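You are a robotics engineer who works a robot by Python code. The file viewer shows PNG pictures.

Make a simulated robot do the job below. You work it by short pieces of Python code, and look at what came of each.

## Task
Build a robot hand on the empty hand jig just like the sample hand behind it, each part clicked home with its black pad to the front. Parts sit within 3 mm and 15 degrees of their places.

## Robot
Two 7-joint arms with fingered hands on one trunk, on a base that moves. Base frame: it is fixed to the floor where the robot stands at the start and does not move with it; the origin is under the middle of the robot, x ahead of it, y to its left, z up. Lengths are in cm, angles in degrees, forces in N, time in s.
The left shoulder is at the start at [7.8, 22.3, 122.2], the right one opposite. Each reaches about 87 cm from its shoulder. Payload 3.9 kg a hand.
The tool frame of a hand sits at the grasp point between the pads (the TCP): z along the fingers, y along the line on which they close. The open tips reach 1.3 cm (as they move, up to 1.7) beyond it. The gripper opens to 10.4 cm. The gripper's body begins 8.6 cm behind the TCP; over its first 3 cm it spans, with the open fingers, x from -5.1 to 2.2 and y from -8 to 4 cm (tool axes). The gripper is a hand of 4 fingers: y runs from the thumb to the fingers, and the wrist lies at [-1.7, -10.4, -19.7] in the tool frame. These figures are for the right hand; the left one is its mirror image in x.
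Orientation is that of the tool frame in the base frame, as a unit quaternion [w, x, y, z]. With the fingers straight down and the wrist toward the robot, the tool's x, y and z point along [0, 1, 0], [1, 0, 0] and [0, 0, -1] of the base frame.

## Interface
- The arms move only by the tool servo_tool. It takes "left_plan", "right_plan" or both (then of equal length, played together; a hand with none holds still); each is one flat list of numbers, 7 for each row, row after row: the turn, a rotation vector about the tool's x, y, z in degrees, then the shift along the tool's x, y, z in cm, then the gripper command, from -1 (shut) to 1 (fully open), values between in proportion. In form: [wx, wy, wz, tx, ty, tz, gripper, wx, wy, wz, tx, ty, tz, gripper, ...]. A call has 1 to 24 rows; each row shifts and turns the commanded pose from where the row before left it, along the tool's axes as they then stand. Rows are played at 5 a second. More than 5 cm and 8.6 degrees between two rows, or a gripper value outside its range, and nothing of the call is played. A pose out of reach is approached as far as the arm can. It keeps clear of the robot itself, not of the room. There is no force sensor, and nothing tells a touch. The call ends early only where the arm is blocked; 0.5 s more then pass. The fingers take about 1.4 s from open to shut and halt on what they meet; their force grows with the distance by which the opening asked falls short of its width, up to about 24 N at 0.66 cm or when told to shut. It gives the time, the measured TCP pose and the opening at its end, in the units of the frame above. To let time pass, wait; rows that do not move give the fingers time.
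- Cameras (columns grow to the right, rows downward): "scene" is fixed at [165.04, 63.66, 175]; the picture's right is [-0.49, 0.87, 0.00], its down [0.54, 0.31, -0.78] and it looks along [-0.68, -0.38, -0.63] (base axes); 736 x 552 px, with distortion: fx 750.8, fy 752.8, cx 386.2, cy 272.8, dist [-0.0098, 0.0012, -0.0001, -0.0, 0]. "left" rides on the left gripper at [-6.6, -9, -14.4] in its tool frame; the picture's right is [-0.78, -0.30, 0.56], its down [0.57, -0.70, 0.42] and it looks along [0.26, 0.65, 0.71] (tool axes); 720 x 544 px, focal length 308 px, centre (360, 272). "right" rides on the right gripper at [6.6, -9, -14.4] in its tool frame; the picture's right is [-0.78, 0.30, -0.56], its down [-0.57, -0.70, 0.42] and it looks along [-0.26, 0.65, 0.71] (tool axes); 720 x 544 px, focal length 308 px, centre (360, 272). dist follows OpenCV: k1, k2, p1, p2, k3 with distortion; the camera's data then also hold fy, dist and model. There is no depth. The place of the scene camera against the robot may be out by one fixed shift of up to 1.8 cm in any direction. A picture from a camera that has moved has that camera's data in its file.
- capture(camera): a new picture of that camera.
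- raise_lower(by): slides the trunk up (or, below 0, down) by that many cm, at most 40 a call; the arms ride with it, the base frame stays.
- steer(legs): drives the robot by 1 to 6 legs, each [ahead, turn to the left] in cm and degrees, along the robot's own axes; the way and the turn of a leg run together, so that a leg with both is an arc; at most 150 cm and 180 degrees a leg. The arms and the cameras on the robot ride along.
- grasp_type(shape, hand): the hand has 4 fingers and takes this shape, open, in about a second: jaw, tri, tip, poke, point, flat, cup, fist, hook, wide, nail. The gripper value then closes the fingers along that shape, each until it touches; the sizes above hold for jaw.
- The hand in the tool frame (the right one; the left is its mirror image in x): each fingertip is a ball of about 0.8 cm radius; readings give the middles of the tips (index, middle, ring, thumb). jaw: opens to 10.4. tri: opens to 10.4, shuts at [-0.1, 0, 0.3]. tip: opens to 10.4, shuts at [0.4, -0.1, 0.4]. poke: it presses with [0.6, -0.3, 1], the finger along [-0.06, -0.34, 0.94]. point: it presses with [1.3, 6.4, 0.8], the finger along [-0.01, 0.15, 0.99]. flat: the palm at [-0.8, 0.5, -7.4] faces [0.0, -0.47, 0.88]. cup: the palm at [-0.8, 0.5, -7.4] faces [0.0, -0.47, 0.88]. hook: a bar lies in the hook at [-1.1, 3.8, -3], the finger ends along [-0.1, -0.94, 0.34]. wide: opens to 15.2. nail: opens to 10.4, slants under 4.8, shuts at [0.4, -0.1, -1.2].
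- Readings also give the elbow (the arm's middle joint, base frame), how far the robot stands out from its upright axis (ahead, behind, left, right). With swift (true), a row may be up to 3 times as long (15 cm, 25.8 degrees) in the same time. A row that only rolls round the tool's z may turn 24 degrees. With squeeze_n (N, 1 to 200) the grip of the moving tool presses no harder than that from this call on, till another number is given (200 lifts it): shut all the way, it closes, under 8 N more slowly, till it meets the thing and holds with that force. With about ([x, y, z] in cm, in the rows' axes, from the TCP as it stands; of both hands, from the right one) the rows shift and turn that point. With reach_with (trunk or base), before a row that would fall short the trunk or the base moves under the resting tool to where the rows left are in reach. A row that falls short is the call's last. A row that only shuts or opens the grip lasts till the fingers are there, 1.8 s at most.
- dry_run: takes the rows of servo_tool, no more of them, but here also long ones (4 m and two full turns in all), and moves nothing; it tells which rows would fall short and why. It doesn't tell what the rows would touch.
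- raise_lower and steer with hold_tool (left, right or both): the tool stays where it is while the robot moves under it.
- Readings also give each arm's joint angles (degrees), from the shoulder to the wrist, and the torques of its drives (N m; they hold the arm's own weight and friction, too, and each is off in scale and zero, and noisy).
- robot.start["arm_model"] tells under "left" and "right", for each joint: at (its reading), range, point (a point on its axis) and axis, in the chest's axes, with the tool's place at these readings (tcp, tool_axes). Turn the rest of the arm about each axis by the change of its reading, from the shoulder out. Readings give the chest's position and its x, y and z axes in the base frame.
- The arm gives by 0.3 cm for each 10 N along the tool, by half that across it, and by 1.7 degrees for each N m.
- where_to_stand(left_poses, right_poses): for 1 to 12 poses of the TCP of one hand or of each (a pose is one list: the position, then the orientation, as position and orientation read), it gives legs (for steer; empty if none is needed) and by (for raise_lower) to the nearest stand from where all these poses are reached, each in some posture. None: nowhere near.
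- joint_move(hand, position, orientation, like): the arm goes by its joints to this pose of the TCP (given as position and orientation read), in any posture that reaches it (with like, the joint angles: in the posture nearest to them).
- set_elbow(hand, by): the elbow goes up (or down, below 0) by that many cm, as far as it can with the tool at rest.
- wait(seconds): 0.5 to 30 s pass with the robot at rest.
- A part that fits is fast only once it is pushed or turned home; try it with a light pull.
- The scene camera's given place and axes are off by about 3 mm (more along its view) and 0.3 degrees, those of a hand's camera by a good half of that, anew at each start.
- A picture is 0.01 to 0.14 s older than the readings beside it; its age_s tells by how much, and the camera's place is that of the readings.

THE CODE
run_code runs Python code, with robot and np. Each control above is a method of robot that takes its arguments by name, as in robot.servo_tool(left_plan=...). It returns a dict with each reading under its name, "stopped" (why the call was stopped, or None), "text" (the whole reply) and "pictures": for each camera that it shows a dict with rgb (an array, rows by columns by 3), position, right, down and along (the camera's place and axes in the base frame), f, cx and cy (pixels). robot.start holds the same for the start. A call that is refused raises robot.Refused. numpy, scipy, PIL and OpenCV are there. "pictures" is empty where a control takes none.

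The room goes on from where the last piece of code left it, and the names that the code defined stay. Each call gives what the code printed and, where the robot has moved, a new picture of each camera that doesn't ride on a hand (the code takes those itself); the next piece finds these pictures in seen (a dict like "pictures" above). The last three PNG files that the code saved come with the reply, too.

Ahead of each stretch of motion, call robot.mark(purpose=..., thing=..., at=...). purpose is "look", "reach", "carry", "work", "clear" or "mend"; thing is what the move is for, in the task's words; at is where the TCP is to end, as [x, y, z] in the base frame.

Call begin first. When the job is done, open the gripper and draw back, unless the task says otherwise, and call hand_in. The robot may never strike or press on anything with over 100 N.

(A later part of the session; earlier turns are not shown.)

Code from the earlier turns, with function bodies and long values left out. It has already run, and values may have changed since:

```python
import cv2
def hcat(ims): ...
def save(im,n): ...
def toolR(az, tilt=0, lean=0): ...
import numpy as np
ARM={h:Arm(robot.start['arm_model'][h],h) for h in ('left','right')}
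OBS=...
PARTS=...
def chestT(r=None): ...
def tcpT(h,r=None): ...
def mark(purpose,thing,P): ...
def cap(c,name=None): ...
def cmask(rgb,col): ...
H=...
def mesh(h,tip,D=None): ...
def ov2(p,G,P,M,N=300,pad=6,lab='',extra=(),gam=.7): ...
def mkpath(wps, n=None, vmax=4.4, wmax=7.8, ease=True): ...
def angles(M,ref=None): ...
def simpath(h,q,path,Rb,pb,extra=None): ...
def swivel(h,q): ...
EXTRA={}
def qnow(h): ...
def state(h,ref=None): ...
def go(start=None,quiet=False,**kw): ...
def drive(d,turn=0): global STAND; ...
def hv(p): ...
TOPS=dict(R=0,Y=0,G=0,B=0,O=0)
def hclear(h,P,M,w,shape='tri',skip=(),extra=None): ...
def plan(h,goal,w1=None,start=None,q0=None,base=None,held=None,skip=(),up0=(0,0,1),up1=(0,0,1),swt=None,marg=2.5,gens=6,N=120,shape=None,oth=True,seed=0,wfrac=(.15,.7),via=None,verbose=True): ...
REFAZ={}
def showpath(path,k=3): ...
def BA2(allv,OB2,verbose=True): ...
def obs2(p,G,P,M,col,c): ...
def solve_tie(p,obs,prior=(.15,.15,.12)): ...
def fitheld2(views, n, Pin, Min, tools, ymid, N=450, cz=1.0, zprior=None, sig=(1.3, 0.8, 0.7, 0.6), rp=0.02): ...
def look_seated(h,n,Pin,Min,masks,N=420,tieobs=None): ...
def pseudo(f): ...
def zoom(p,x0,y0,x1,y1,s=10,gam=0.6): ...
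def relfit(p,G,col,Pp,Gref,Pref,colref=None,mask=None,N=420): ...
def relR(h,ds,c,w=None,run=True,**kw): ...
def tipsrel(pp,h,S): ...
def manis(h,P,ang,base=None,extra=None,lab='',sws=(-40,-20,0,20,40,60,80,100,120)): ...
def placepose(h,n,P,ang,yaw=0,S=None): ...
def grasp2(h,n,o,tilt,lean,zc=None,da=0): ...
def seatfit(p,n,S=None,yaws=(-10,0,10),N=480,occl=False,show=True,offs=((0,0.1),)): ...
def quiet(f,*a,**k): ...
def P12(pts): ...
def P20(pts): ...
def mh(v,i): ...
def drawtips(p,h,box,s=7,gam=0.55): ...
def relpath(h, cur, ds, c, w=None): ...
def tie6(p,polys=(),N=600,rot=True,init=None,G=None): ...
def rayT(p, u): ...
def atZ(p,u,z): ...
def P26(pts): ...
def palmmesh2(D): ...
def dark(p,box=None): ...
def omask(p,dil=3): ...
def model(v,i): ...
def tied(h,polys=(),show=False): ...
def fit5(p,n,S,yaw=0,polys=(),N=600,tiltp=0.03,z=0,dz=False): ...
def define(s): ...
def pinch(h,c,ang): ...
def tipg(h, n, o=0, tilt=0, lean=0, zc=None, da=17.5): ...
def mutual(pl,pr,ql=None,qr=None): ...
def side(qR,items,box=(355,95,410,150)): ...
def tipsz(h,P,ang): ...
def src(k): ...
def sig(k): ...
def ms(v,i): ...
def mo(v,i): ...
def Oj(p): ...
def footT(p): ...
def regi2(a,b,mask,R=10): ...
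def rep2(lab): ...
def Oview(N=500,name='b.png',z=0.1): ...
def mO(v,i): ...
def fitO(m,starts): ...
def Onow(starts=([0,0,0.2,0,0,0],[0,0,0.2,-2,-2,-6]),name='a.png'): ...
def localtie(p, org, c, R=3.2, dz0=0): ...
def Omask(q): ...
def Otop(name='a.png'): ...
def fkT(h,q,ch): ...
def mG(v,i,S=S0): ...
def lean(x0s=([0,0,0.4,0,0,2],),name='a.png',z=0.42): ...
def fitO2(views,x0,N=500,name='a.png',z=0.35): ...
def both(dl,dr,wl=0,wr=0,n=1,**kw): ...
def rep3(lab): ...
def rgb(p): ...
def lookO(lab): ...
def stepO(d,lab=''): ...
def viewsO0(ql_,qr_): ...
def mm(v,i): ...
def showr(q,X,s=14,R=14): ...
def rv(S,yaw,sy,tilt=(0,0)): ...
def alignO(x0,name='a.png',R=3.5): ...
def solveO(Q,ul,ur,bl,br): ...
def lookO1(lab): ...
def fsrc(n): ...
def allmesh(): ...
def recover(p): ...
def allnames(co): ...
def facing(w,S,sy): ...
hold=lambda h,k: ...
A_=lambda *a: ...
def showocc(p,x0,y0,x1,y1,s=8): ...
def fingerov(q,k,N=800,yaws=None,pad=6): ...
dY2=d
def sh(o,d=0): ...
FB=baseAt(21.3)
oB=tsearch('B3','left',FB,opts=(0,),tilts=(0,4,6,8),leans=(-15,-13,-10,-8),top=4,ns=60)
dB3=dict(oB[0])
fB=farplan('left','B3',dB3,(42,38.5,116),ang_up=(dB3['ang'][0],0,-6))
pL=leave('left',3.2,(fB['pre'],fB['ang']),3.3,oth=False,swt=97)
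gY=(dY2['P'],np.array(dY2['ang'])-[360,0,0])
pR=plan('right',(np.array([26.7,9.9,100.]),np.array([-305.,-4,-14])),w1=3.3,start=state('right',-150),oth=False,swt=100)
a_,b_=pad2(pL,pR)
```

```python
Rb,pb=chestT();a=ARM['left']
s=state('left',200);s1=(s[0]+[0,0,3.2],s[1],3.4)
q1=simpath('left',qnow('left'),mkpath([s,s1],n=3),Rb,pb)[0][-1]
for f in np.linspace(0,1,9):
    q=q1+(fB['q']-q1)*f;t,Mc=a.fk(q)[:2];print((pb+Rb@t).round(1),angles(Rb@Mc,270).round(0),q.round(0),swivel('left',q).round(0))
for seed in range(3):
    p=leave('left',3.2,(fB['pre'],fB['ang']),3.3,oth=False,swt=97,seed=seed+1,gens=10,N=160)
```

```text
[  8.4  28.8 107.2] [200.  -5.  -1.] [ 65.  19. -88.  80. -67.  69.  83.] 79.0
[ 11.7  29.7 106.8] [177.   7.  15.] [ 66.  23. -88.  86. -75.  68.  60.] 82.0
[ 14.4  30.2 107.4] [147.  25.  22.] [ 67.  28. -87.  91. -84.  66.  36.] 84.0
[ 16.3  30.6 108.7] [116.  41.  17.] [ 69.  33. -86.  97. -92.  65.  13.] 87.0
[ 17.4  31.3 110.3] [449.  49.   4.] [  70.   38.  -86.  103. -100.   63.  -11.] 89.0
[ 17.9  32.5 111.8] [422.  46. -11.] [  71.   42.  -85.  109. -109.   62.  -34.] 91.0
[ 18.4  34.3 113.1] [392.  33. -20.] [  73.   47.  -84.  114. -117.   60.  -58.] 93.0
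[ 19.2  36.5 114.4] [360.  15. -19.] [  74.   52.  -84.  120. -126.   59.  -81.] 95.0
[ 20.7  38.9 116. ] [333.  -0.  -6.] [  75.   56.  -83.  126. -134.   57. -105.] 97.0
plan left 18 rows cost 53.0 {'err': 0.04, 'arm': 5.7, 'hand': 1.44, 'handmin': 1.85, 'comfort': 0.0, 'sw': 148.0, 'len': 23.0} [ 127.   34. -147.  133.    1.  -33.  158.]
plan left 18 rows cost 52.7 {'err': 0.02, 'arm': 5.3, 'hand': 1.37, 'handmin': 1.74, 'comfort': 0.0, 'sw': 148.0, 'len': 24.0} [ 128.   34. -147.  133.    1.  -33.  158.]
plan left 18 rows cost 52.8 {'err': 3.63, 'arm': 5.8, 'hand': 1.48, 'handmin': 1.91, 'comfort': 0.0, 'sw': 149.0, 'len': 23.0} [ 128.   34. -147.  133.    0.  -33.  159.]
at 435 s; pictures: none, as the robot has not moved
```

```python
print([j['range'] for j in robot.start['arm_model']['left']['joints']] if 'joints' in robot.start['arm_model']['left'] else robot.start['arm_model']['left'].keys())
gB=(dB3['P'],dB3['ang'])
for pre,ang in [((20.7,38.9,116),(250,-5,-5)),((20.7,38.9,116),(280,-5,-8)),((22,38.9,116),(305,0,-10)),((22,36,116),(333,8,-15)),((24,38,116),(333,15,-5))]:
    print('--',pre,ang)
    p=leave('left',3.2,(np.array(pre,float),np.array(ang,float)),3.3,oth=False,verbose=False)
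    chain('left','B3',p,gB)
```

```text
dict_keys(['at', 'range', 'point', 'axis', 'slides', 'tcp', 'tool_axes'])
-- (20.7, 38.9, 116) (250, -5, -5)
 left 10 rows err 0.01 comfort 40.0 end [ 63.  52. -78.  97. -61.  55. 113.] sw 87.0 arm {'built': 3.3} hand {'built': 0.28} held 
  drive {'wall': -1.8, 'card': 2.7}
  down left 13 rows err 0.01 comfort 0.0 end [  76.   16. -146.   77.  -24.  -21.  172.] sw 136.0 arm {'table': 3.7, 'wall': 0.3, 'card': 1.1, 'strut': 3.6} hand {'table': 0.15, 'card': 1.05, 'loose': 1.01} held 
-- (20.7, 38.9, 116) (280, -5, -8)
 left 14 rows err 0.01 comfort 24.0 end [ 65.  60. -83. 109. -73.  34. 148.] sw 93.0 arm {'built': 3.3} hand {'built': 0.28} held 
  drive {'wall': 2.3, 'card': 2.6}
  down left 10 rows err 0.01 comfort 0.0 end [  76.   16. -146.   77.  -24.  -21.  172.] sw 136.0 arm {'table': 3.7, 'wall': 2.7, 'card': 2.4, 'strut': 3.6} hand {'table': 0.15, 'card': 2.29, 'loose': 1.01} held 
-- (22, 38.9, 116) (305, 0, -10)
 left 17 rows err 0.01 comfort 0.0 end [ 112.   50. -134.  115.  -52.   -0.  172.] sw 133.0 arm {'built': 3.3} hand {'built': 0.28} held 
  drive {'wall': 4.5, 'card': 2.9}
  down left 9 rows err 0.01 comfort 0.0 end [  76.   16. -146.   77.  -24.  -21.  172.] sw 136.0 arm {'table': 3.7, 'wall': 3.1, 'card': 2.5, 'strut': 3.6} hand {'table': 0.15, 'card': 2.48, 'loose': 1.01} held 
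-- (22, 36, 116) (333, 8, -15)
 left 20 rows err 0.01 comfort 0.0 end [ 125.   34. -145.  121.   -9.  -14.  172.] sw 148.0 arm {'built': 3.3} hand {'built': 0.28} held 
  drive {'wall': 4.2, 'card': 2.9}
  down left 9 rows err 0.01 comfort 0.0 end [  73.   20. -141.   78.  -20.  -21.  160.] sw 129.0 arm {'table': 3.7, 'wall': 3.0, 'card': 2.5, 'strut': 3.6} hand {'table': 0.15, 'card': 2.45, 'loose': 1.01} held 
-- (24, 38, 116) (333, 15, -5)
 left 20 rows err 1.89 comfort 0.0 end [ 129.   29. -147.  113.   -8.    1.  172.] sw 155.0 arm {'built': 3.3} hand {'built': 0.28} held 
  drive {'wall': 1.5, 'card': 2.6}
  down left 10 rows err 0.73 comfort 0.0 end [  68.   24. -135.   79.  -14.  -22.  147.] sw 120.0 arm {'table': 3.7, 'wall': 2.4, 'card': 2.0, 'strut': 3.6} hand {'table': 0.15, 'wall': 2.39, 'loose': 1.01} held
at 435 s; pictures: none, as the robot has not moved
```

```python
o1=tsearch('B3','left',FB,opts=(180,),tilts=(0,4,8,12,16),leans=(-22,-18,-13,-8,0,6),top=4,ns=50)
o2=tsearch('B3','right',FB,opts=(0,180),tilts=(-8,-4,0,4,8,12),leans=(-13,-8,0,8,13,18),top=4)
o3=tsearch('G3','left',FB,opts=(0,180),tilts=(-12,-8,-4,0,4,8,12),leans=(-18,-13,-8,-4,0,4,8,13),top=4)
TOPS0=dict(TOPS)
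for h in ('left','right'): placeopts('B3',h)
placeopts('Y2','right');print(ARM['left'].lo if hasattr(ARM['left'],'lo') else vars(ARM['left']).keys(),robot.start['arm_model']['left']['range'])
```

```text
B3 l o180- t8 l0 az152 sw98 arm 1.5wa hand 1.5wa cf24 [  59.    1. -101.   50.   96.  -76. -147.]
B3 l o180+ t8 l-13 az153 sw71 arm 1.4sa hand 1.4sa cf18 [  48.   -5.  -71.   27. -126.   85.   22.]
B3 r o0+ t0 l-8 az-66 sw94 arm 3.8sa hand 3.8sa cf22 [  56.   -1. -100.   45. -132.   87.  -42.]
B3 r o180- t8 l8 az115 sw134 arm 2.3sa hand 2.3sa cf26 [  72.   14. -121.   66.  135.  -31.  -80.]
B3 r o180+ t4 l8 az114 sw96 arm 1.2wa hand 1.6sa cf40 [  55.   19. -107.   45.  -47.   46.   77.]
G3 l o0- t-4 l4 az-31 sw115 arm 1.6ca hand 1.7wa cf18 [  62.   27. -129.   76.  -21.  -34.  134.]
G3 l o0+ t4 l8 az-31 sw155 arm 1.4wa hand 1.4wa cf7 [  82.    5. -139.   73. -157.   34.  -59.]
B3 l o0- t-5 l0 az199 sw 22..130 best 110 arm 3.2 hand 0.5bu cf33 [  85.   11. -100.   90.  131.  -54.  -88.]
B3 l o0+ t-5 l0 az199 sw 23..142 best 68 arm 3.2 hand 0.5bu cf33 [ 57.  10. -81.  70. -77.  77.  83.]
B3 l o180- t-5 l0 az379 sw -16..90 best -8 arm 4.0 hand 0.5bu cf15 [  -5.   -6.  -80.   93.  -48. -100.   91.]
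B3 l o180+ t-5 l0 az379 sw -17..115 best 96 arm 4.0 hand 0.5bu cf14 [  83.   -7. -100.   93. -132.  101.  -36.]
B3 r o0- t-5 l0 az161 sw 54..146 best 132 arm 3.9 hand 0.5bu cf23 [  93.   51. -123.  121.  133.  -49. -113.]
B3 r o0+ t-5 l0 az161 sw 54..132 best 102 arm 3.9 hand 0.5bu cf40 [  64.   60. -101.  104.  -65.   69.   59.]
B3 r o180- t-5 l0 az341 sw -27..0 best -20 arm 3.3 hand 0.5bu cf10 [-49.  18. -44. 134. -52. -58.  61.]
B3 r o180+ t-5 l0 az341 sw 133..162 best 156 arm 3.3 hand 0.5bu cf10 [ 111.   -1. -137.  134. -135.   76.   11.]
Y2 r o0- t-5 l0 az161 sw 47..144 best 131 arm 2.8 hand 0.7bu cf27 [  94.   42. -120.  117.  137.  -46. -109.]
Y2 r o0+ t-5 l0 az161 sw 50..132 best 105 arm 2.8 hand 0.7bu cf39 [  71.   51. -108.  101.  -58.   62.   62.]
Y2 r o180- t-5 l0 az341 sw -28..45 best -23 arm 3.6 hand 0.8bu cf16 [-40.  19. -54. 128. -56. -67.  69.]
Y2 r o180+ t-5 l0 az341 sw 96..160 best 138 arm 3.6 hand 0.8bu cf16 [ 106.    2. -130.  128. -131.   80.    0.]
dict_keys(['q0', 'rng', 'P', 'A', 'tcp', 'M', 'side', 'm', 'K', 'K2']) [[-66.0, 170.0], [-23.0, 147.0], [-147.0, 147.0], [2.0, 144.0], [-164.0, 164.0], [-115.0, 115.0], [-172.0, 172.0]]
at 435 s; pictures: none, as the robot has not moved
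```

```python
dB3['ang']=np.array([-27.2,8.1,-11.]);gB=(dB3['P'],dB3['ang'])
for pre,ang in [((20.7,38.9,116),(-27,0,-6)),((20.7,38.9,116),(-10,0,-6))]:
    print('--',pre,ang)
    p=leave('left',3.2,(np.array(pre,float),np.array(ang,float)),3.3,oth=False,swt=97)
    chain('left','B3',p,gB,swt=98);showpath(p,3)
    if ang[0]==-27: pL=p
a_,b_=pad2(pL,pR);mutual(a_,b_)
```

```text
-- (20.7, 38.9, 116) (-27, 0, -6)
plan left 30 rows cost 42.2 {'err': 0.01, 'arm': 5.9, 'hand': 1.48, 'handmin': 1.9, 'comfort': 9.0, 'sw': 116.0, 'len': 25.0} [  98.   52. -103.  125. -133.   48.  -89.]
 left 32 rows err 0.02 comfort 9.0 end [  98.   52. -104.  125. -133.   47.  -88.] sw 117.0 arm {'built': 3.3} hand {'built': 0.28} held 
  drive {'card': 2.9}
  down left 9 rows err 0.01 comfort 18.0 end [  60.   28. -106.   76. -146.   23. -101.] sw 109.0 arm {'table': 3.7, 'wall': 2.5, 'card': 2.4, 'strut': 3.6} hand {'table': 0.15, 'loose': 1.01} held 
(8,29,107|-160,-5,-1) > (10,31,111|-178,-3,0) > (12,34,113|158,0,1) > (14,36,115|134,2,1) > (16,37,117|110,3,1) > (17,38,119|86,4,0) > (18,38,120|62,4,-1) > (19,38,120|38,4,-2) > (20,39,120|14,3,-3) > (21,39,119|-10,1,-5) > (21,39,116|-27,0,-6)
-- (20.7, 38.9, 116) (-10, 0, -6)
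plan left 28 rows cost 39.5 {'err': 0.01, 'arm': 5.9, 'hand': 1.5, 'handmin': 1.94, 'comfort': 9.0, 'sw': 116.0, 'len': 25.0} [  99.   46. -102.  126. -133.   62.  -70.]
 left 30 rows err 0.01 comfort 9.0 end [  99.   46. -103.  126. -133.   62.  -70.] sw 117.0 arm {'built': 3.3} hand {'built': 0.28} held 
  drive {'card': 2.9}
  down left 9 rows err 0.0 comfort 16.0 end [  62.   27. -109.   76. -148.   23.  -96.] sw 114.0 arm {'table': 3.7, 'wall': 2.8, 'card': 2.4, 'strut': 3.6} hand {'table': 0.15, 'loose': 1.01} held 
(9,29,108|-164,-4,-0) > (11,33,112|174,-1,1) > (13,35,114|150,1,1) > (15,37,116|126,3,1) > (17,38,118|102,4,1) > (18,39,119|78,4,-0) > (19,39,120|55,3,-2) > (20,39,120|31,2,-3) > (20,39,119|7,1,-5) > (21,39,116|-10,-0,-6)
arms apart: min 13.4 at row 0 end 25.6
at 435 s; pictures: none, as the robot has not moved
```

```python
pL=p
a_,b_=pad2(pL,pR);mutual(a_,b_);print(rowclr('left',pL)[:5])
if dry2(left=a_,right=b_):
    mark('reach',label('B3')+' and '+label('Y2'),pL[-1][0])
    go(left=a_,right=b_)
    print(qnow('left').round(0),qnow('right').round(0),state('left',0),state('right',-305))
    for h in ('left','right'): print(h,drvclear(h,qnow(h),chestT(),22.5))
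```

```text
arms apart: min 13.4 at row 0 end 24.5
[0.3, 0.9, 1.9, 2.8, 4.1]
dry: every row is in reach |  | 
left P[ 20.69  39.03 115.82] ang[-10.   -0.2  -6. ] w3.34 sw123 q[ 105.   44. -107.  125. -132.   58.  -65.] zc145.9 {} err[-0.01  0.13 -0.18] [-0.  -0.2 -0. ]
right P[ 26.8   10.01 100.01] ang[ 54.7  -3.7 -13.8] w3.31 sw110 q[ 24.  83. -74. 102. -12.   4.  54.] zc145.9 {} err[0.1  0.11 0.01] [-0.1  0.4 -0.4]
[ 105.   44. -107.  125. -132.   58.  -65.] [ 24.  83. -74. 102. -12.   4.  54.] (array([ 20.69,  39.03, 115.82]), array([-10.05,  -0.21,  -6.01]), np.float64(3.3)) (array([ 26.8 ,  10.01, 100.01]), array([-305.33,   -3.68,  -13.79]), np.float64(3.3))
left {'card': 2.8}
right {'sample': 2.4, 'wall': 3.0}
at 442 s; pictures: scene
```

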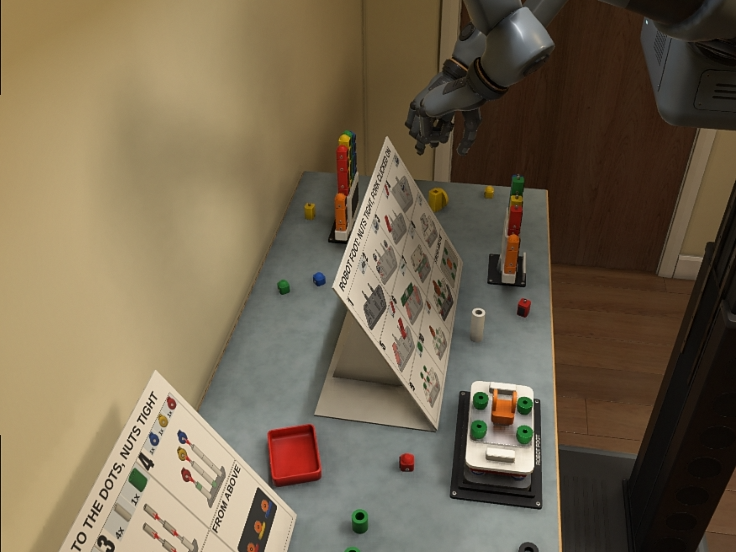

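```python
for n in ['hv','settie','tied','gripfit','thumbopen']:
    try: print(fsrc(n))
    except Exception as e: print(n,'ERR',e)
mark('reach',label('B3')+' and '+label('Y2'),tcpT('left')[0]+[21.2,0,0])
drive(21.2)
print(chestT()[1].round(2),state('left',0),state('right',-305))
```

```text
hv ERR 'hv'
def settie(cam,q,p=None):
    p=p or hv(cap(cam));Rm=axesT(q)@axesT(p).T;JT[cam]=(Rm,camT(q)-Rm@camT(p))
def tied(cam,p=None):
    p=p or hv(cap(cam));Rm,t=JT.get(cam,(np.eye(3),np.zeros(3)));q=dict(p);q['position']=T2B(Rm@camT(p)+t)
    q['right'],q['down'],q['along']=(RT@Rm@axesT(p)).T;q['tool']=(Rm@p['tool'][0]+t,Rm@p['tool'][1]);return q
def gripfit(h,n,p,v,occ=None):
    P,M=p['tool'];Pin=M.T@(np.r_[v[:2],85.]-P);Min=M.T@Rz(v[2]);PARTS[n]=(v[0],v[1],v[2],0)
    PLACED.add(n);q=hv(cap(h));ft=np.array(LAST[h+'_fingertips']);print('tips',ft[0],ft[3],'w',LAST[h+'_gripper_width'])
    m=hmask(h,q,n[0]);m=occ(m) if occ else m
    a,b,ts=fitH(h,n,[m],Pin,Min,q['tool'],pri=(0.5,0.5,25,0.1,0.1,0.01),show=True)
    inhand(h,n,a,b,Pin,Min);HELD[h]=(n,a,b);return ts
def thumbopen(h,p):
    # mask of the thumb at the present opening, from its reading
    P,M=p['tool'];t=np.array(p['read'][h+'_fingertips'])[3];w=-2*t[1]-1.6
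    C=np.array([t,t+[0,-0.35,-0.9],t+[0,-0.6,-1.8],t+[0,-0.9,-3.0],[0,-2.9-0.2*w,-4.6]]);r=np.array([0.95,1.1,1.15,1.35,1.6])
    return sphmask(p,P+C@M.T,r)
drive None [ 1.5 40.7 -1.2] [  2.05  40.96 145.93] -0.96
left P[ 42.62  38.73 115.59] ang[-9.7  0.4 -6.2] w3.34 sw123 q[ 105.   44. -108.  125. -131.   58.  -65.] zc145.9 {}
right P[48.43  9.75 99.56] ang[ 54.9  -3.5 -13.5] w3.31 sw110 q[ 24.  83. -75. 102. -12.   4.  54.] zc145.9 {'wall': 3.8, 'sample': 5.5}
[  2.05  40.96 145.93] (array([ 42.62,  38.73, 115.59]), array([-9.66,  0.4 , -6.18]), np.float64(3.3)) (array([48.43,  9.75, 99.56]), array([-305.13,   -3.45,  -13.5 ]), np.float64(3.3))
at 444 s; pictures: scene
```

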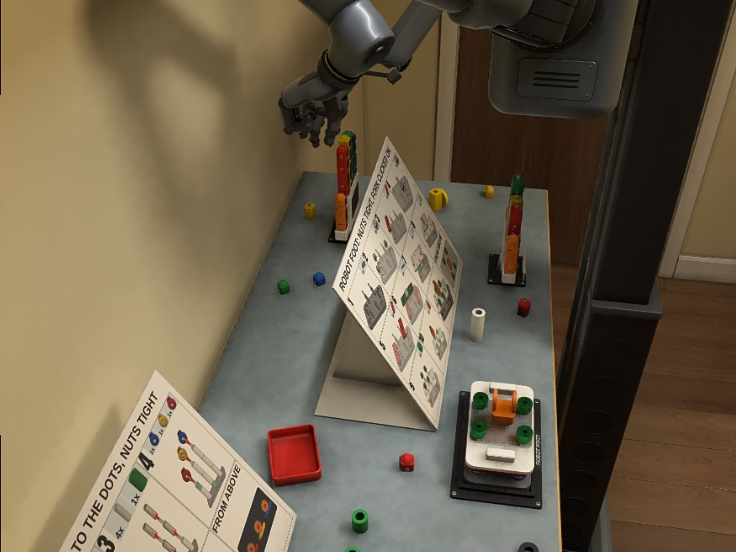

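```python
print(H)
for n in ['pinch','pinchat','mesh','hsph','hclear']:
    try: print(fsrc(n))
    except Exception as e: print(n,'ERR',e)
REFAZ['left']=-10;REFAZ['right']=-305
for zc in (1.2,1.0,0.9):
    for t,l in ((4,-13),(0,-13),(-4,-13),(0,-8),(4,-8)):
        P,ang=tipg('left','B3',0,t,l,zc);D=hclear('left',P,toolR(*ang),3.1,'tip',skip=('B3',));D2=hclear('left',P,toolR(*ang),1.7,'tip',skip=('B3',))
        print(zc,t,l,{k:round(float(v),2) for k,v in D.items() if v<3},round(D2['table'],2))
```

```text
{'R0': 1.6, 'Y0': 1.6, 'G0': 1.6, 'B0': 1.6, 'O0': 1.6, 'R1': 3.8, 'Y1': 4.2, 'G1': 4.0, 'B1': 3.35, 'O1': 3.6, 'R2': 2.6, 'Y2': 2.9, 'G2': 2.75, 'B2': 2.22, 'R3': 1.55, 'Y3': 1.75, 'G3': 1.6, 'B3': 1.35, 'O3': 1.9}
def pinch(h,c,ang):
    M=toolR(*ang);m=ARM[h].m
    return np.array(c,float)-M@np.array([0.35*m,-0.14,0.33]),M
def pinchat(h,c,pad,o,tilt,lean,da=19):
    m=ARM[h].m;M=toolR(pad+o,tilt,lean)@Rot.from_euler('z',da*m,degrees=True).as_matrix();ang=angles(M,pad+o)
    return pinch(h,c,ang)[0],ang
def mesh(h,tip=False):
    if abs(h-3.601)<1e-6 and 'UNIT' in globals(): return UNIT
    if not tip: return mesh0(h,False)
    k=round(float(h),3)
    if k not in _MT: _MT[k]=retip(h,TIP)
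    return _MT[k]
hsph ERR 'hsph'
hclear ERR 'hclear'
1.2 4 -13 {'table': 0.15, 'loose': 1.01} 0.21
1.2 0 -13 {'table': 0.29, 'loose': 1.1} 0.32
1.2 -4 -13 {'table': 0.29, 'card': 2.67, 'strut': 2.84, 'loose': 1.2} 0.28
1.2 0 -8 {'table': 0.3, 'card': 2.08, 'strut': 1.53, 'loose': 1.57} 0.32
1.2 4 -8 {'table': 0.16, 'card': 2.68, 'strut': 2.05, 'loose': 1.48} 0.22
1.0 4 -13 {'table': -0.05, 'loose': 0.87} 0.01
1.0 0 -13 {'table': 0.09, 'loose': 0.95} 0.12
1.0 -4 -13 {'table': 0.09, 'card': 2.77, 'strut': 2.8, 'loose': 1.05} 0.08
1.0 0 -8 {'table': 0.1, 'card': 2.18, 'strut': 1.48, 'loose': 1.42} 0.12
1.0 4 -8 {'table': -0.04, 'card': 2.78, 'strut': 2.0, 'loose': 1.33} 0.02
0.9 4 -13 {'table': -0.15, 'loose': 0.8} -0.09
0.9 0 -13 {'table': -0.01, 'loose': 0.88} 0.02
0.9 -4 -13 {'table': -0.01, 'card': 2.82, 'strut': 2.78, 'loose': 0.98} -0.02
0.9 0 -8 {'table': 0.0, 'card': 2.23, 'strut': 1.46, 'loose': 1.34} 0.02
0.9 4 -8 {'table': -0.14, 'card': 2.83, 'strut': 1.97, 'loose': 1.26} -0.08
at 444 s; pictures: none, as the robot has not moved
```

```python
print(TIP);G=mesh(1.35,True);print(type(G),G.keys() if isinstance(G,dict) else len(G))
try:
    for k,v in (G.items() if isinstance(G,dict) else enumerate(G)):
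        V=np.array(v[0] if isinstance(v,(tuple,list)) else v);print(k,V.shape,V.min(0).round(2),V.max(0).round(2))
except Exception as e: print(e)
jobs={'left':('B3',0,1,-13,1.05),'right':('Y2',180,-4,-16,1.9)}
gs={h:tipg(h,*j) for h,j in jobs.items()};gs['right']=(gs['right'][0],gs['right'][1]-[360*round((gs['right'][1][0]+298)/360),0,0]);print(gs)
pp={}
for h,sw in (('left',100),('right',102)):
    g=gs[h];pp[h]=plan(h,(g[0]+[0,0,4],g[1]),w1=3.3,start=state(h,REFAZ[h]),skip=(jobs[h][0],),oth=False,swt=sw,marg=3.0)
    simcheck(h,qnow(h),list(pp[h])+[(g[0],toolR(*g[1]),3.1)],chestT(),(*tcpT(h),3.3),skip=(jobs[h][0],));showpath(pp[h],2)
a_,b_=pad2(pp['left'],pp['right']);mutual(a_,b_);dry2(left=a_,right=b_)
```

```text
{'r0': 0.87, 'z1': 0.3, 'r1': 0.85, 'z2': 0.73, 'r2': 0.39, 'pt': 0.08, 'pb': 0.4, 'rv': 0.58}
<class 'dict'> dict_keys(['V', 'I', 'N', 'C', 'nr'])
V (504, 3) [-0.96 -0.98  0.  ] [1.1  0.98 2.08]
setting an array element with a sequence. The requested array has an inhomogeneous shape after 1 dimensions. The detected shape was (6,) + inhomogeneous part.
{'left': (array([43.68, 39.37, 86.29]), array([-27.07,   5.24, -11.96])), 'right': (array([50.19, 17.93, 87.32]), array([-297.54,   -9.07,  -13.82]))}
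plan left 10 rows cost 23.6 {'err': 0.01, 'arm': 1.5, 'hand': 1.15, 'handmin': 4.04, 'comfort': 11.0, 'sw': 105.0, 'len': 30.0} [  61.   35. -102.   88. -153.   29.  -96.]
 left 11 rows err 0.0 comfort 7.0 end [  57.   30. -103.   80. -157.   25.  -95.] sw 106.0 arm {'table': 3.4, 'wall': 2.9, 'card': 1.5, 'strut': 3.2} hand {'table': 0.1, 'card': 1.69, 'loose': 0.97} held 
(43,37,117|-18,4,-9) > (44,36,110|-32,7,-12) > (46,37,102|-39,8,-13) > (45,38,93|-35,6,-12) > (44,39,90|-27,5,-12)
plan right 4 rows cost 8.7 {'err': 0.01, 'arm': 2.7, 'hand': 1.33, 'handmin': 2.64, 'comfort': 42.0, 'sw': 93.0, 'len': 12.0} [ 20.  60. -71.  84. -13.  10.  42.]
 right 5 rows err 0.01 comfort 46.0 end [ 18.  53. -69.  74. -13.  13.  37.] sw 89.0 arm {'table': 3.4, 'wall': 2.7, 'sample': 2.6} hand {'table': 0.78} held 
(49,14,95|60,-8,-13) > (50,18,91|62,-9,-14)
arms apart: min 12.2 at row 6 end 14.0
dry: every row is in reach |  |
at 444 s; pictures: scene
```

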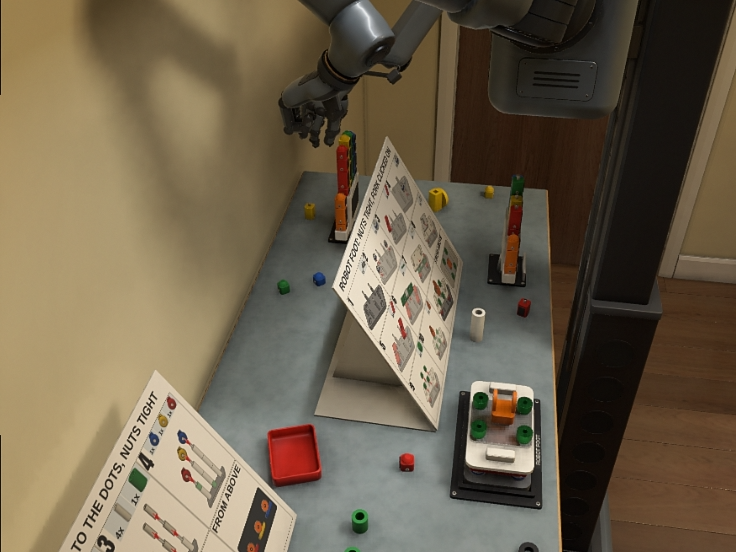

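```python
for t,l in ((4,-13),(6,-13),(4,-16),(6,-10)):
    g=tipg('left','B3',0,t,l,1.08);print('--',t,l,g[1].round(0))
    p=plan('left',(g[0]+[0,0,4],g[1]),w1=3.3,start=state('left',-10),skip=('B3',),oth=False,swt=98,marg=3.0,gens=8,verbose=False)
    simcheck('left',qnow('left'),list(p)+[(g[0],toolR(*g[1]),3.1)],chestT(),(*tcpT('left'),3.3),skip=('B3',));showpath(p,2);pp[(t,l)]=p
```

```text
-- 4 -13 [-27.   8. -11.]
 left 9 rows err 0.02 comfort 14.0 end [  63.   27. -110.   77. -150.   24.  -93.] sw 114.0 arm {'table': 3.6, 'wall': 3.0, 'card': 2.2, 'strut': 3.5} hand {'table': 0.03, 'card': 2.15, 'loose': 0.92} held 
(42,38,112|-17,8,-8) > (44,38,104|-28,13,-10) > (46,39,95|-33,12,-10) > (44,39,90|-27,8,-11)
-- 6 -13 [-27.  10. -10.]
 left 9 rows err 0.01 comfort 19.0 end [  68.   24. -116.   76. -145.   22.  -90.] sw 121.0 arm {'table': 3.7, 'wall': 3.1, 'card': 2.4, 'strut': 3.8} hand {'table': -0.04, 'card': 2.44, 'loose': 0.89} held 
(42,38,111|-14,8,-8) > (45,38,103|-21,14,-9) > (46,39,95|-26,13,-9) > (44,39,90|-27,10,-10)
-- 4 -16 [-27.   9. -14.]
 left 9 rows err 0.02 comfort 19.0 end [  64.   27. -111.   75. -145.   19.  -95.] sw 116.0 arm {'table': 3.6, 'wall': 3.1, 'card': 2.6, 'strut': 4.5} hand {'table': 0.02, 'loose': 0.66} held 
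(42,38,112|-15,8,-8) > (44,37,103|-25,13,-10) > (46,38,95|-30,12,-12) > (44,39,90|-27,9,-14)
-- 6 -10 [-27.   9.  -8.]
 left 9 rows err 0.01 comfort 15.0 end [  69.   22. -116.   77. -149.   26.  -86.] sw 121.0 arm {'table': 3.7, 'wall': 3.1, 'card': 1.9, 'strut': 2.9} hand {'table': -0.03, 'card': 2.0, 'loose': 1.16} held 
(43,38,111|-14,8,-7) > (45,38,103|-20,13,-7) > (46,39,95|-26,12,-7) > (44,39,90|-27,9,-8)
at 444 s; pictures: none, as the robot has not moved
```

```python
jobs={'left':('B3',0,4,-15,1.08),'right':('Y2',180,-4,-16,1.9)}
g=tipg('left',*jobs['left'])
pL=plan('left',(g[0]+[0,0,4],g[1]),w1=3.3,start=state('left',-10),skip=('B3',),oth=False,swt=100,marg=3.0,gens=8)
qs=simcheck('left',qnow('left'),list(pL)+[(g[0],toolR(*g[1]),3.1)],chestT(),(*tcpT('left'),3.3),skip=('B3',))
gr=gs['right'];pR=mkpath([state('right',-305)]+[(P,angles(M,-300),w) for P,M,w in pp['right']],n=len(pL))
simcheck('right',qnow('right'),pR,chestT(),(*tcpT('right'),3.3),skip=('Y2',))
d=mutual(pL,pR);cl=simpath('left',qnow('left'),pL,*chestT(),EXTRA)[2];print(np.round(cl['card'],1))
if np.min(cl['card'])>2.2 and dry2(left=pL,right=pR):
    mark('reach',label('B3')+' and '+label('Y2'),g[0]);go(left=pL,right=pR)
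    ts=[]
    for h in jobs:
        p,v,t=see(h,jobs[h][0]);print(h,v.round(2),PARTS[jobs[h][0]]);ts+=list(t)
    save(hcat(ts),'a.png')
```

```text
plan left 8 rows cost 13.3 {'err': 0.01, 'arm': 2.5, 'hand': 1.39, 'handmin': 3.96, 'comfort': 19.0, 'sw': 116.0, 'len': 27.0} [  69.   31. -111.   85. -145.   24.  -93.]
 left 9 rows err 0.01 comfort 16.0 end [  64.   26. -112.   76. -148.   20.  -92.] sw 117.0 arm {'table': 3.6, 'wall': 3.1, 'card': 2.5, 'strut': 4.2} hand {'table': 0.02, 'card': 2.46, 'loose': 0.75} held 
 right 8 rows err 0.01 comfort 44.0 end [ 20.  60. -71.  84. -13.  10.  42.] sw 93.0 arm {'wall': 2.7, 'sample': 2.9} hand {} held 
arms apart: min 13.7 at row 6 end 13.9
[7.1 6.  6.8 8.3 5.8 3.9 2.9 2.5]
dry: every row is in reach |  | 
left P[43.34 39.62 90.59] ang[-27.3   8.5 -12.5] w3.34 sw117 q[  69.   31. -111.   85. -145.   24.  -93.] zc145.7 {'wall': 5.6, 'card': 2.0, 'strut': 5.0} err[-0.36  0.26  0.29] [ 0.2 -0.4 -0.2]
right P[49.58 18.15 91.87] ang[ 62.1  -9.2 -13.9] w3.31 sw94 q[ 20.  61. -72.  85. -13.  10.  42.] zc145.7 {'wall': 3.3, 'sample': 2.3} err[-0.61  0.22  0.55] [ 0.1 -0.2 -0.3]
B3 [ 43.31  39.04 -47.22   1.35] dev 0.0 10.3
left [ 43.31  39.04 -47.22   1.35   0.    -0.  ] (43.3, 39.13, -46.5, 86.2)
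Y2 [ 49.93  18.18 262.62   2.9 ] dev 0.0 66.7
right [ 49.93  18.18 262.62   2.9    0.     0.  ] (49.93, 18.04, 262, 87.2)
at 446 s; pictures: scene, a.png
```

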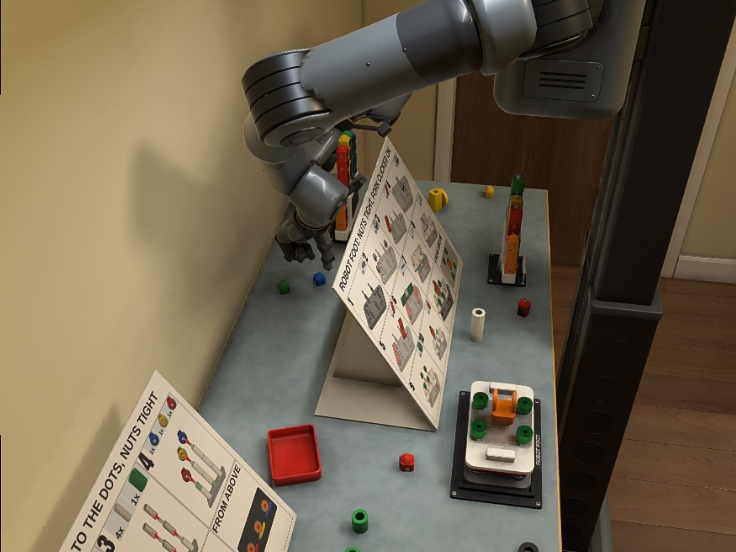

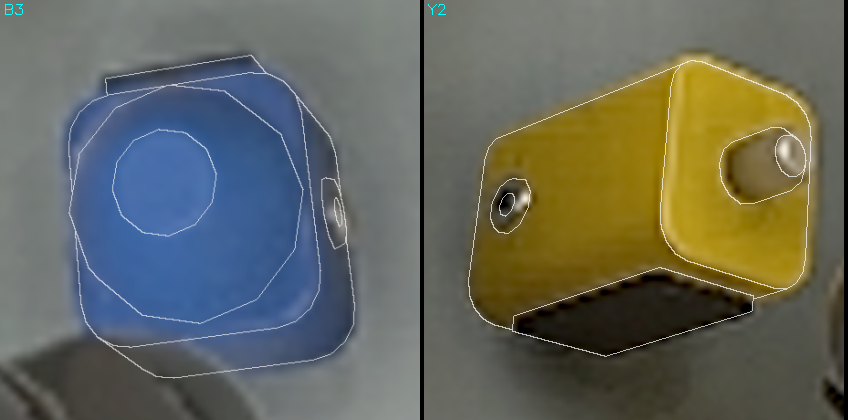

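```python
print(chestT()[1].round(2))
for t,l in ((4,-15),(6,-15),(4,-17),(7,-16)):
    jobs['left']=('B3',0,t,l,1.08);print(t,l);paths,start,gs=down2(jobs)
```

```text
[  1.23  41.09 145.73]
4 -15
B3 [ 43.31  39.05 -46.9    1.35] dev 0.0 10.0
Y2 [ 49.93  18.19 262.51   2.9 ] dev 0.0 86.5
 left 4 rows err 0.01 comfort 19.0 end [  65.   25. -113.   74. -145.   19.  -94.] sw 119.0 arm {'table': 3.6, 'wall': 5.2, 'card': 2.6, 'strut': 4.2} hand {'table': 0.02, 'card': 2.14, 'loose': 0.78} held 
 right 4 rows err 0.01 comfort 62.0 end [ 20.  53. -71.  73. -12.  14.  38.] sw 90.0 arm {'table': 3.4, 'wall': 2.7, 'sample': 2.6} hand {'table': 0.78, 'sample': 2.44} held 
6 -15
B3 [ 43.31  39.05 -47.1    1.35] dev 0.0 10.8
Y2 [ 49.93  18.19 262.62   2.9 ] dev 0.0 66.9
 left 4 rows err 0.01 comfort 25.0 end [  68.   23. -117.   72. -138.   17.  -97.] sw 123.0 arm {'table': 3.7, 'wall': 5.1, 'card': 2.8, 'strut': 4.5} hand {'table': -0.05, 'card': 2.19, 'loose': 0.76} held 
 right 4 rows err 0.01 comfort 62.0 end [ 20.  53. -71.  73. -12.  14.  38.] sw 90.0 arm {'table': 3.4, 'wall': 2.7, 'sample': 2.6} hand {'table': 0.78, 'sample': 2.44} held 
4 -17
B3 [ 43.31  39.05 -47.17   1.35] dev 0.0 10.1
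Y2 [ 49.93  18.19 262.61   2.9 ] dev 0.0 79.0
 left 4 rows err 0.01 comfort 23.0 end [  66.   25. -115.   73. -141.   15.  -95.] sw 122.0 arm {'table': 3.6, 'wall': 5.1, 'card': 2.9, 'strut': 4.8} hand {'table': 0.02, 'card': 2.2, 'loose': 0.61} held 
 right 4 rows err 0.01 comfort 62.0 end [ 20.  53. -71.  73. -12.  14.  38.] sw 90.0 arm {'table': 3.4, 'wall': 2.7, 'sample': 2.6} hand {'table': 0.78, 'sample': 2.44} held 
7 -16
B3 [ 43.32  39.04 -47.08   1.35] dev 0.0 9.9
Y2 [ 49.93  18.19 262.66   2.9 ] dev 0.0 81.7
 left 4 rows err 0.01 comfort 26.0 end [  70.   21. -121.   70. -132.   14.  -98.] sw 127.0 arm {'table': 3.8, 'wall': 4.9, 'card': 2.8, 'strut': 4.9} hand {'table': -0.08, 'card': 2.19, 'loose': 0.66} held 
 right 4 rows err 0.01 comfort 62.0 end [ 20.  53. -71.  73. -12.  14.  38.] sw 90.0 arm {'table': 3.4, 'wall': 2.7, 'sample': 2.6} hand {'table': 0.78, 'sample': 2.45} held
at 446 s; pictures: none, as the robot has not moved
```

```python
jobs['left']=('B3',0,4,-15,1.1);paths,start,gs=down2(jobs)
mark('reach',label('B3')+' and '+label('Y2'),gs['left'][0])
go(start=start,**paths);out=check2(jobs)
```

```text
B3 [ 43.31  39.05 -47.03   1.35] dev 0.0 9.4
Y2 [ 49.93  18.19 262.59   2.9 ] dev 0.0 79.4
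 left 4 rows err 0.01 comfort 19.0 end [  65.   25. -113.   74. -145.   18.  -94.] sw 119.0 arm {'table': 3.6, 'wall': 5.2, 'card': 2.6, 'strut': 4.2} hand {'table': 0.04, 'card': 2.14, 'loose': 0.8} held 
 right 4 rows err 0.01 comfort 62.0 end [ 20.  53. -71.  73. -12.  14.  38.] sw 90.0 arm {'table': 3.4, 'wall': 2.7, 'sample': 2.6} hand {'table': 0.78, 'sample': 2.44} held 
left P[43.79 39.01 86.38] ang[-27.5   8.5 -13. ] w3.21 sw118 q[  65.   25. -113.   74. -145.   18.  -94.] zc145.8 {'table': 3.6, 'wall': 5.0, 'card': 4.5, 'strut': 4.3} err[ 0.07 -0.26  0.06] [-0.2 -0.1  0.1]
right P[50.32 17.97 87.36] ang[ 62.9  -9.3 -14. ] w3.27 sw89 q[ 20.  52. -71.  72. -12.  15.  37.] zc145.8 {'table': 3.3, 'wall': 2.5, 'sample': 2.8} err[ 0.13 -0.11  0.04] [ 0.1 -0.2 -0.1]
B3 [ 43.31  39.02 -44.4    1.35] dev 0.0 28.2
left grip error in tool [ 0.11 -0.24  0.09] T [-0.17  0.2  -0.08] yaw 2.6
Y2 [ 49.92  18.29 263.13   2.9 ] dev 0.0 123.0
right grip error in tool [ 0.24  0.1  -0.04] T [-0.18  0.19  0.  ] yaw 0.5
at 447 s; pictures: scene, a.png
```

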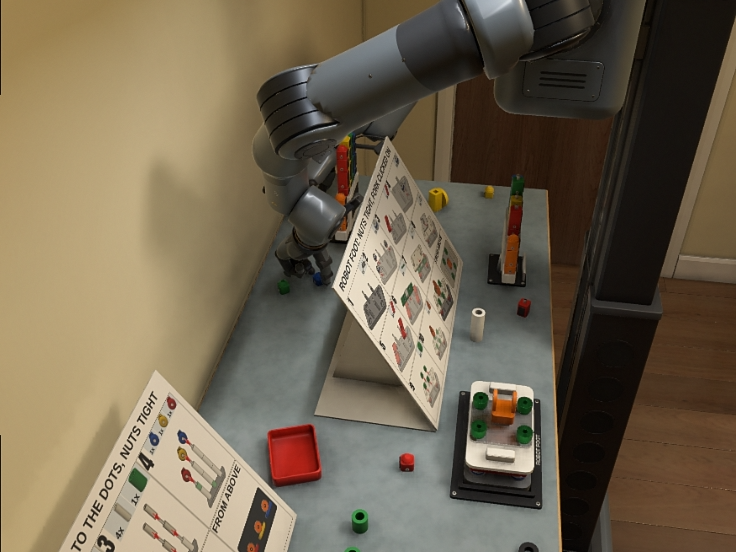

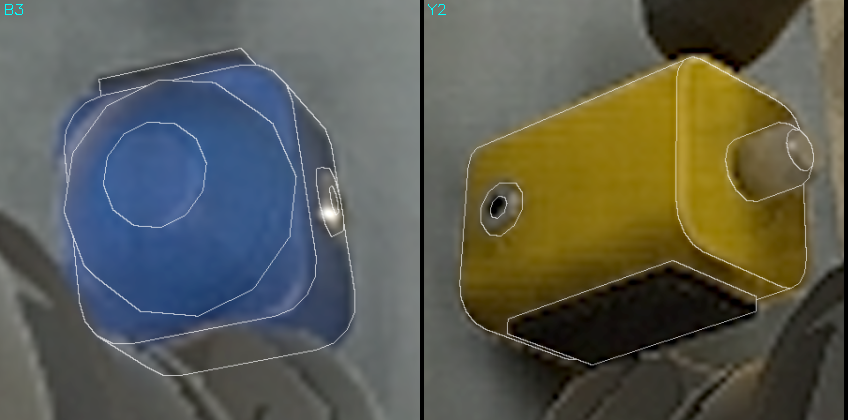

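```python
define('''
def shut3(jobs,out,sq=18,k=0.85,occ=None):
    # centre the pinch while it begins to close, then shut
    kw={};ts=[]
    for h in jobs:
        P,M=tcpT(h);e=out[h][2]*k;kw[h]=[(P+e,M,2.8),(P+e,M,0)];p=dict(out[h][0]);p['tool']=(p['tool'][0]+e,p['tool'][1]);out[h]=(p,out[h][1],out[h][2]-e)
    go(quiet=True,squeeze_n=sq,**kw)
    for h,(n,*_) in jobs.items(): ts+=gripfit(h,n,out[h][0],out[h][1],occ=(occ or {}).get(h))
    save(hcat(ts),'a.png')
''')
shut3(jobs,out)
```

```text
tips [-0.8   1.51  0.36] [ 0.18 -1.57  0.1 ] w 2.11
held B3 d [ 0.1   0.23 -0.  ] [ 2.9 -0.6 -8.5] costs [(10, -9), (10, -10), (10, -10)] | bottom rel seat [ 35.02  12.21 -18.74] rot [  6.3  -1.6 143.1]
 in hand: shift [0.11 0.15 0.01] turn [-0.7  4.7  7.6] tips in part [[1.56, -0.37, 1.13], [-1.61, 0.24, 1.34]]
tips [0.83 1.28 0.32] [-0.29 -1.71  0.14] w 1.81
held Y2 d [-0.25  0.24 -0.  ] [-2.  -0.5 -2.5] costs [(47, -2), (52, 3), (59, 8)] | bottom rel seat [ 41.83 -13.43 -17.25] rot [-0.5 -1.7 85.9]
 in hand: shift [-0.28  0.28  0.01] turn [1.3 0.9 2.8] tips in part [[-1.27, -0.22, 1.9], [1.92, -0.31, 1.93]]
at 449 s; pictures: scene, a.png
```

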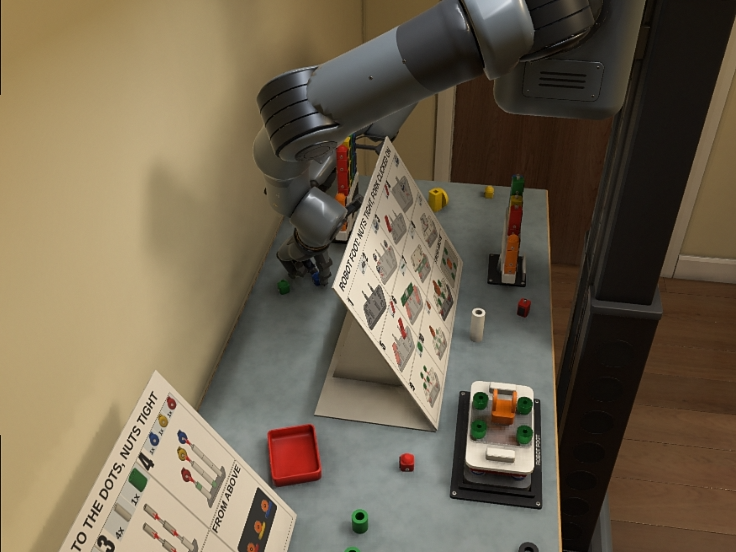

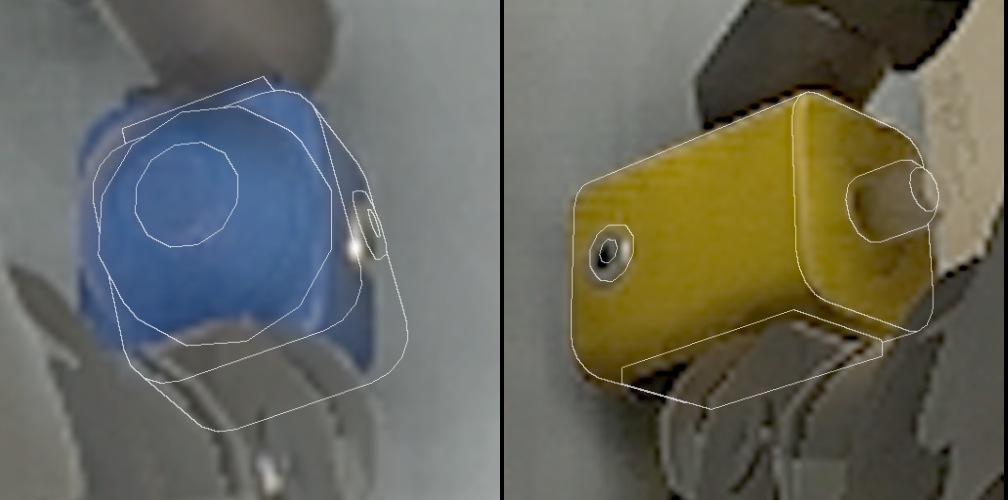

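```python
for n in ['hmask','fitH','fit2','inhand']:
    try: print(fsrc(n))
    except Exception as e: print(n,'ERR',e)
q=hv(cap('left'));n,Pin,Min=HELD['left'];P,M=q['tool']
m=hmask('left',q,'B')
t1=ov2(bare(q),mesh(1.35,True),P+M@Pin,M@Min,N=700,pad=25,gam=0.6);t2=ov2(m,mesh(1.35,True),P+M@Pin,M@Min,N=700,pad=25,gam=0.6)
save(hcat([t1,t2]),'a.png')
```

```text
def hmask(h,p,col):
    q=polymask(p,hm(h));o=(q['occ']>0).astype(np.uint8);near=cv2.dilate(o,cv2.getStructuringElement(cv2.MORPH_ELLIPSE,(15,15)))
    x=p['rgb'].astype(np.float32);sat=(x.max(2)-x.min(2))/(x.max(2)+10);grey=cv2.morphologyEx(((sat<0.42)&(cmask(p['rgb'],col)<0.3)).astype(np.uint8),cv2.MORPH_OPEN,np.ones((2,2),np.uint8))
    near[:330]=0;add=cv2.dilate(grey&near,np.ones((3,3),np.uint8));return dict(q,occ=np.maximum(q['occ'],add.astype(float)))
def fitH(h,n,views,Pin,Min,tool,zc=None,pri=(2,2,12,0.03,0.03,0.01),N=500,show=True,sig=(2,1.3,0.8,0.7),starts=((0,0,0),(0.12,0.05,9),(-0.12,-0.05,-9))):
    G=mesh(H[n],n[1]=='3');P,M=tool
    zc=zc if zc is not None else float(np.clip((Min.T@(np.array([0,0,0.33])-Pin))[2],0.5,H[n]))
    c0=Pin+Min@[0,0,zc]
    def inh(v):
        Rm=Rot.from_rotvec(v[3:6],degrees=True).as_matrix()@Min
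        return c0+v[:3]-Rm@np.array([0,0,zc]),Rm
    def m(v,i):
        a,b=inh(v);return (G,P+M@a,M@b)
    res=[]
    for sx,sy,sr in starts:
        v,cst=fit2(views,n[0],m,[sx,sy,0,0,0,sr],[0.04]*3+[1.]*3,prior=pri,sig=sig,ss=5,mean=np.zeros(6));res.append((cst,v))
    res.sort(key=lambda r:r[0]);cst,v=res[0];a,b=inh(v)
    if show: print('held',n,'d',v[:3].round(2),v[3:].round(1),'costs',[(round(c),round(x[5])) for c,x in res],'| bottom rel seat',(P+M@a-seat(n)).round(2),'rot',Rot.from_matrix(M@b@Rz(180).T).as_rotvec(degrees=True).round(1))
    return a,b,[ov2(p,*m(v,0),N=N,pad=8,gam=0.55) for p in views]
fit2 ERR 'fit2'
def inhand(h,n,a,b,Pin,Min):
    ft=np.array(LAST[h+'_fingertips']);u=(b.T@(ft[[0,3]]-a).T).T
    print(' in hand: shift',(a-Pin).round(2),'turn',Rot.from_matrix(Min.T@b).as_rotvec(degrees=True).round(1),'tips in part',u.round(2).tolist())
at 449 s; pictures: a.png
```

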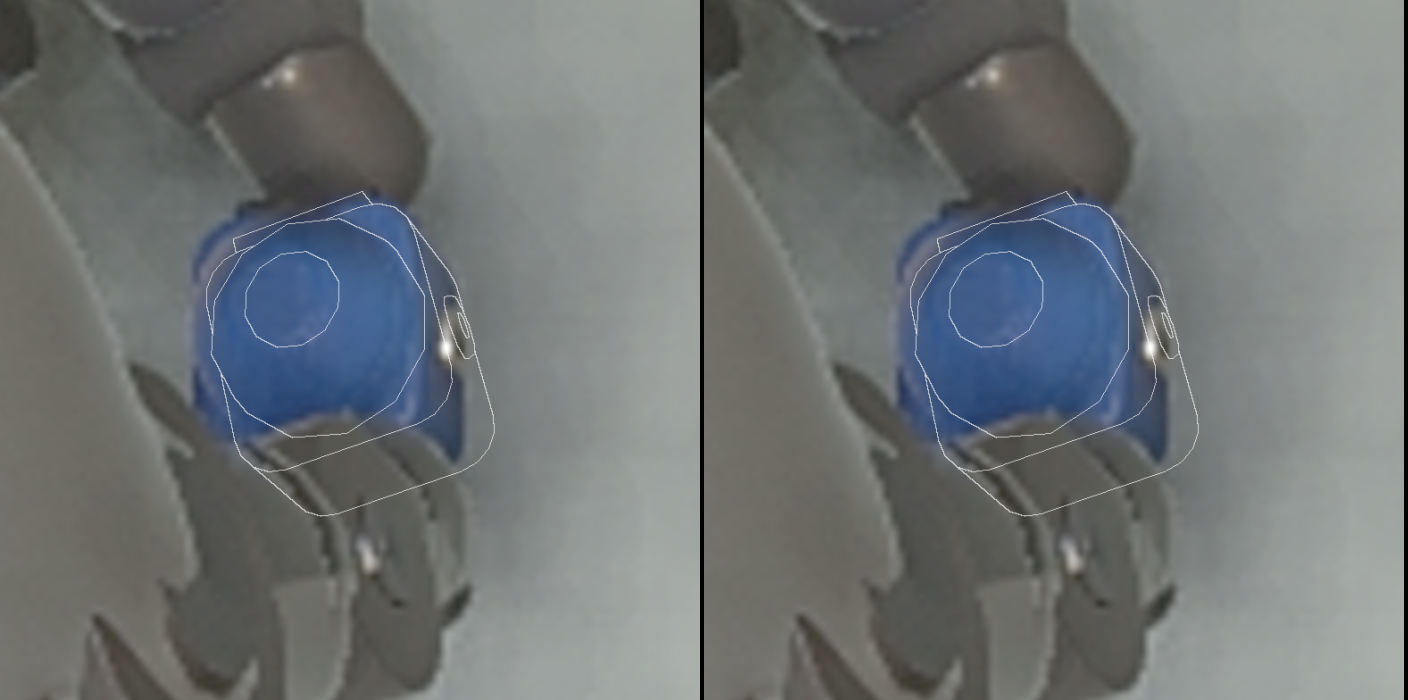

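```python
c=P+M@Pin
import inspect
print([k for k in ('proj','project','pix','cmask','polymask','hm','zoom','sphmask','addocc') if k in globals()])
cm=cmask(q['rgb'],'B');ys,xs=np.where(cm>0.5);print(xs.min(),xs.max(),ys.min(),ys.max())
x0,y0=int(np.median(xs))-40,int(np.median(ys))-40;print(x0,y0)
def crop(a,k=8): return cv2.resize(a[y0:y0+80,x0:x0+80],None,fx=k,fy=k,interpolation=cv2.INTER_NEAREST)
A=q['rgb'].copy();A[m['occ']>0]=(A[m['occ']>0]*0.6+np.array([100,0,0])).astype(np.uint8)
save(hcat([crop(A),crop(np.repeat((cm*255).astype(np.uint8)[...,None],3,2))]),'a.png');print(hm('left'))
```

```text
['proj', 'cmask', 'polymask', 'hm', 'zoom', 'sphmask', 'addocc']
349 386 315 350
326 292
[[(391, 356), (388, 345), (381, 339), (368, 336), (358, 339), (352, 337), (344, 328), (337, 325), (331, 310), (315, 287), (290, 270), (270, 262), (0, 262), (0, 544), (130, 544), (135, 370), (200, 345), (238, 363), (284, 388), (298, 405), (316, 402), (351, 389), (362, 384), (370, 372), (380, 376), (390, 367)]]
at 449 s; pictures: a.png
```

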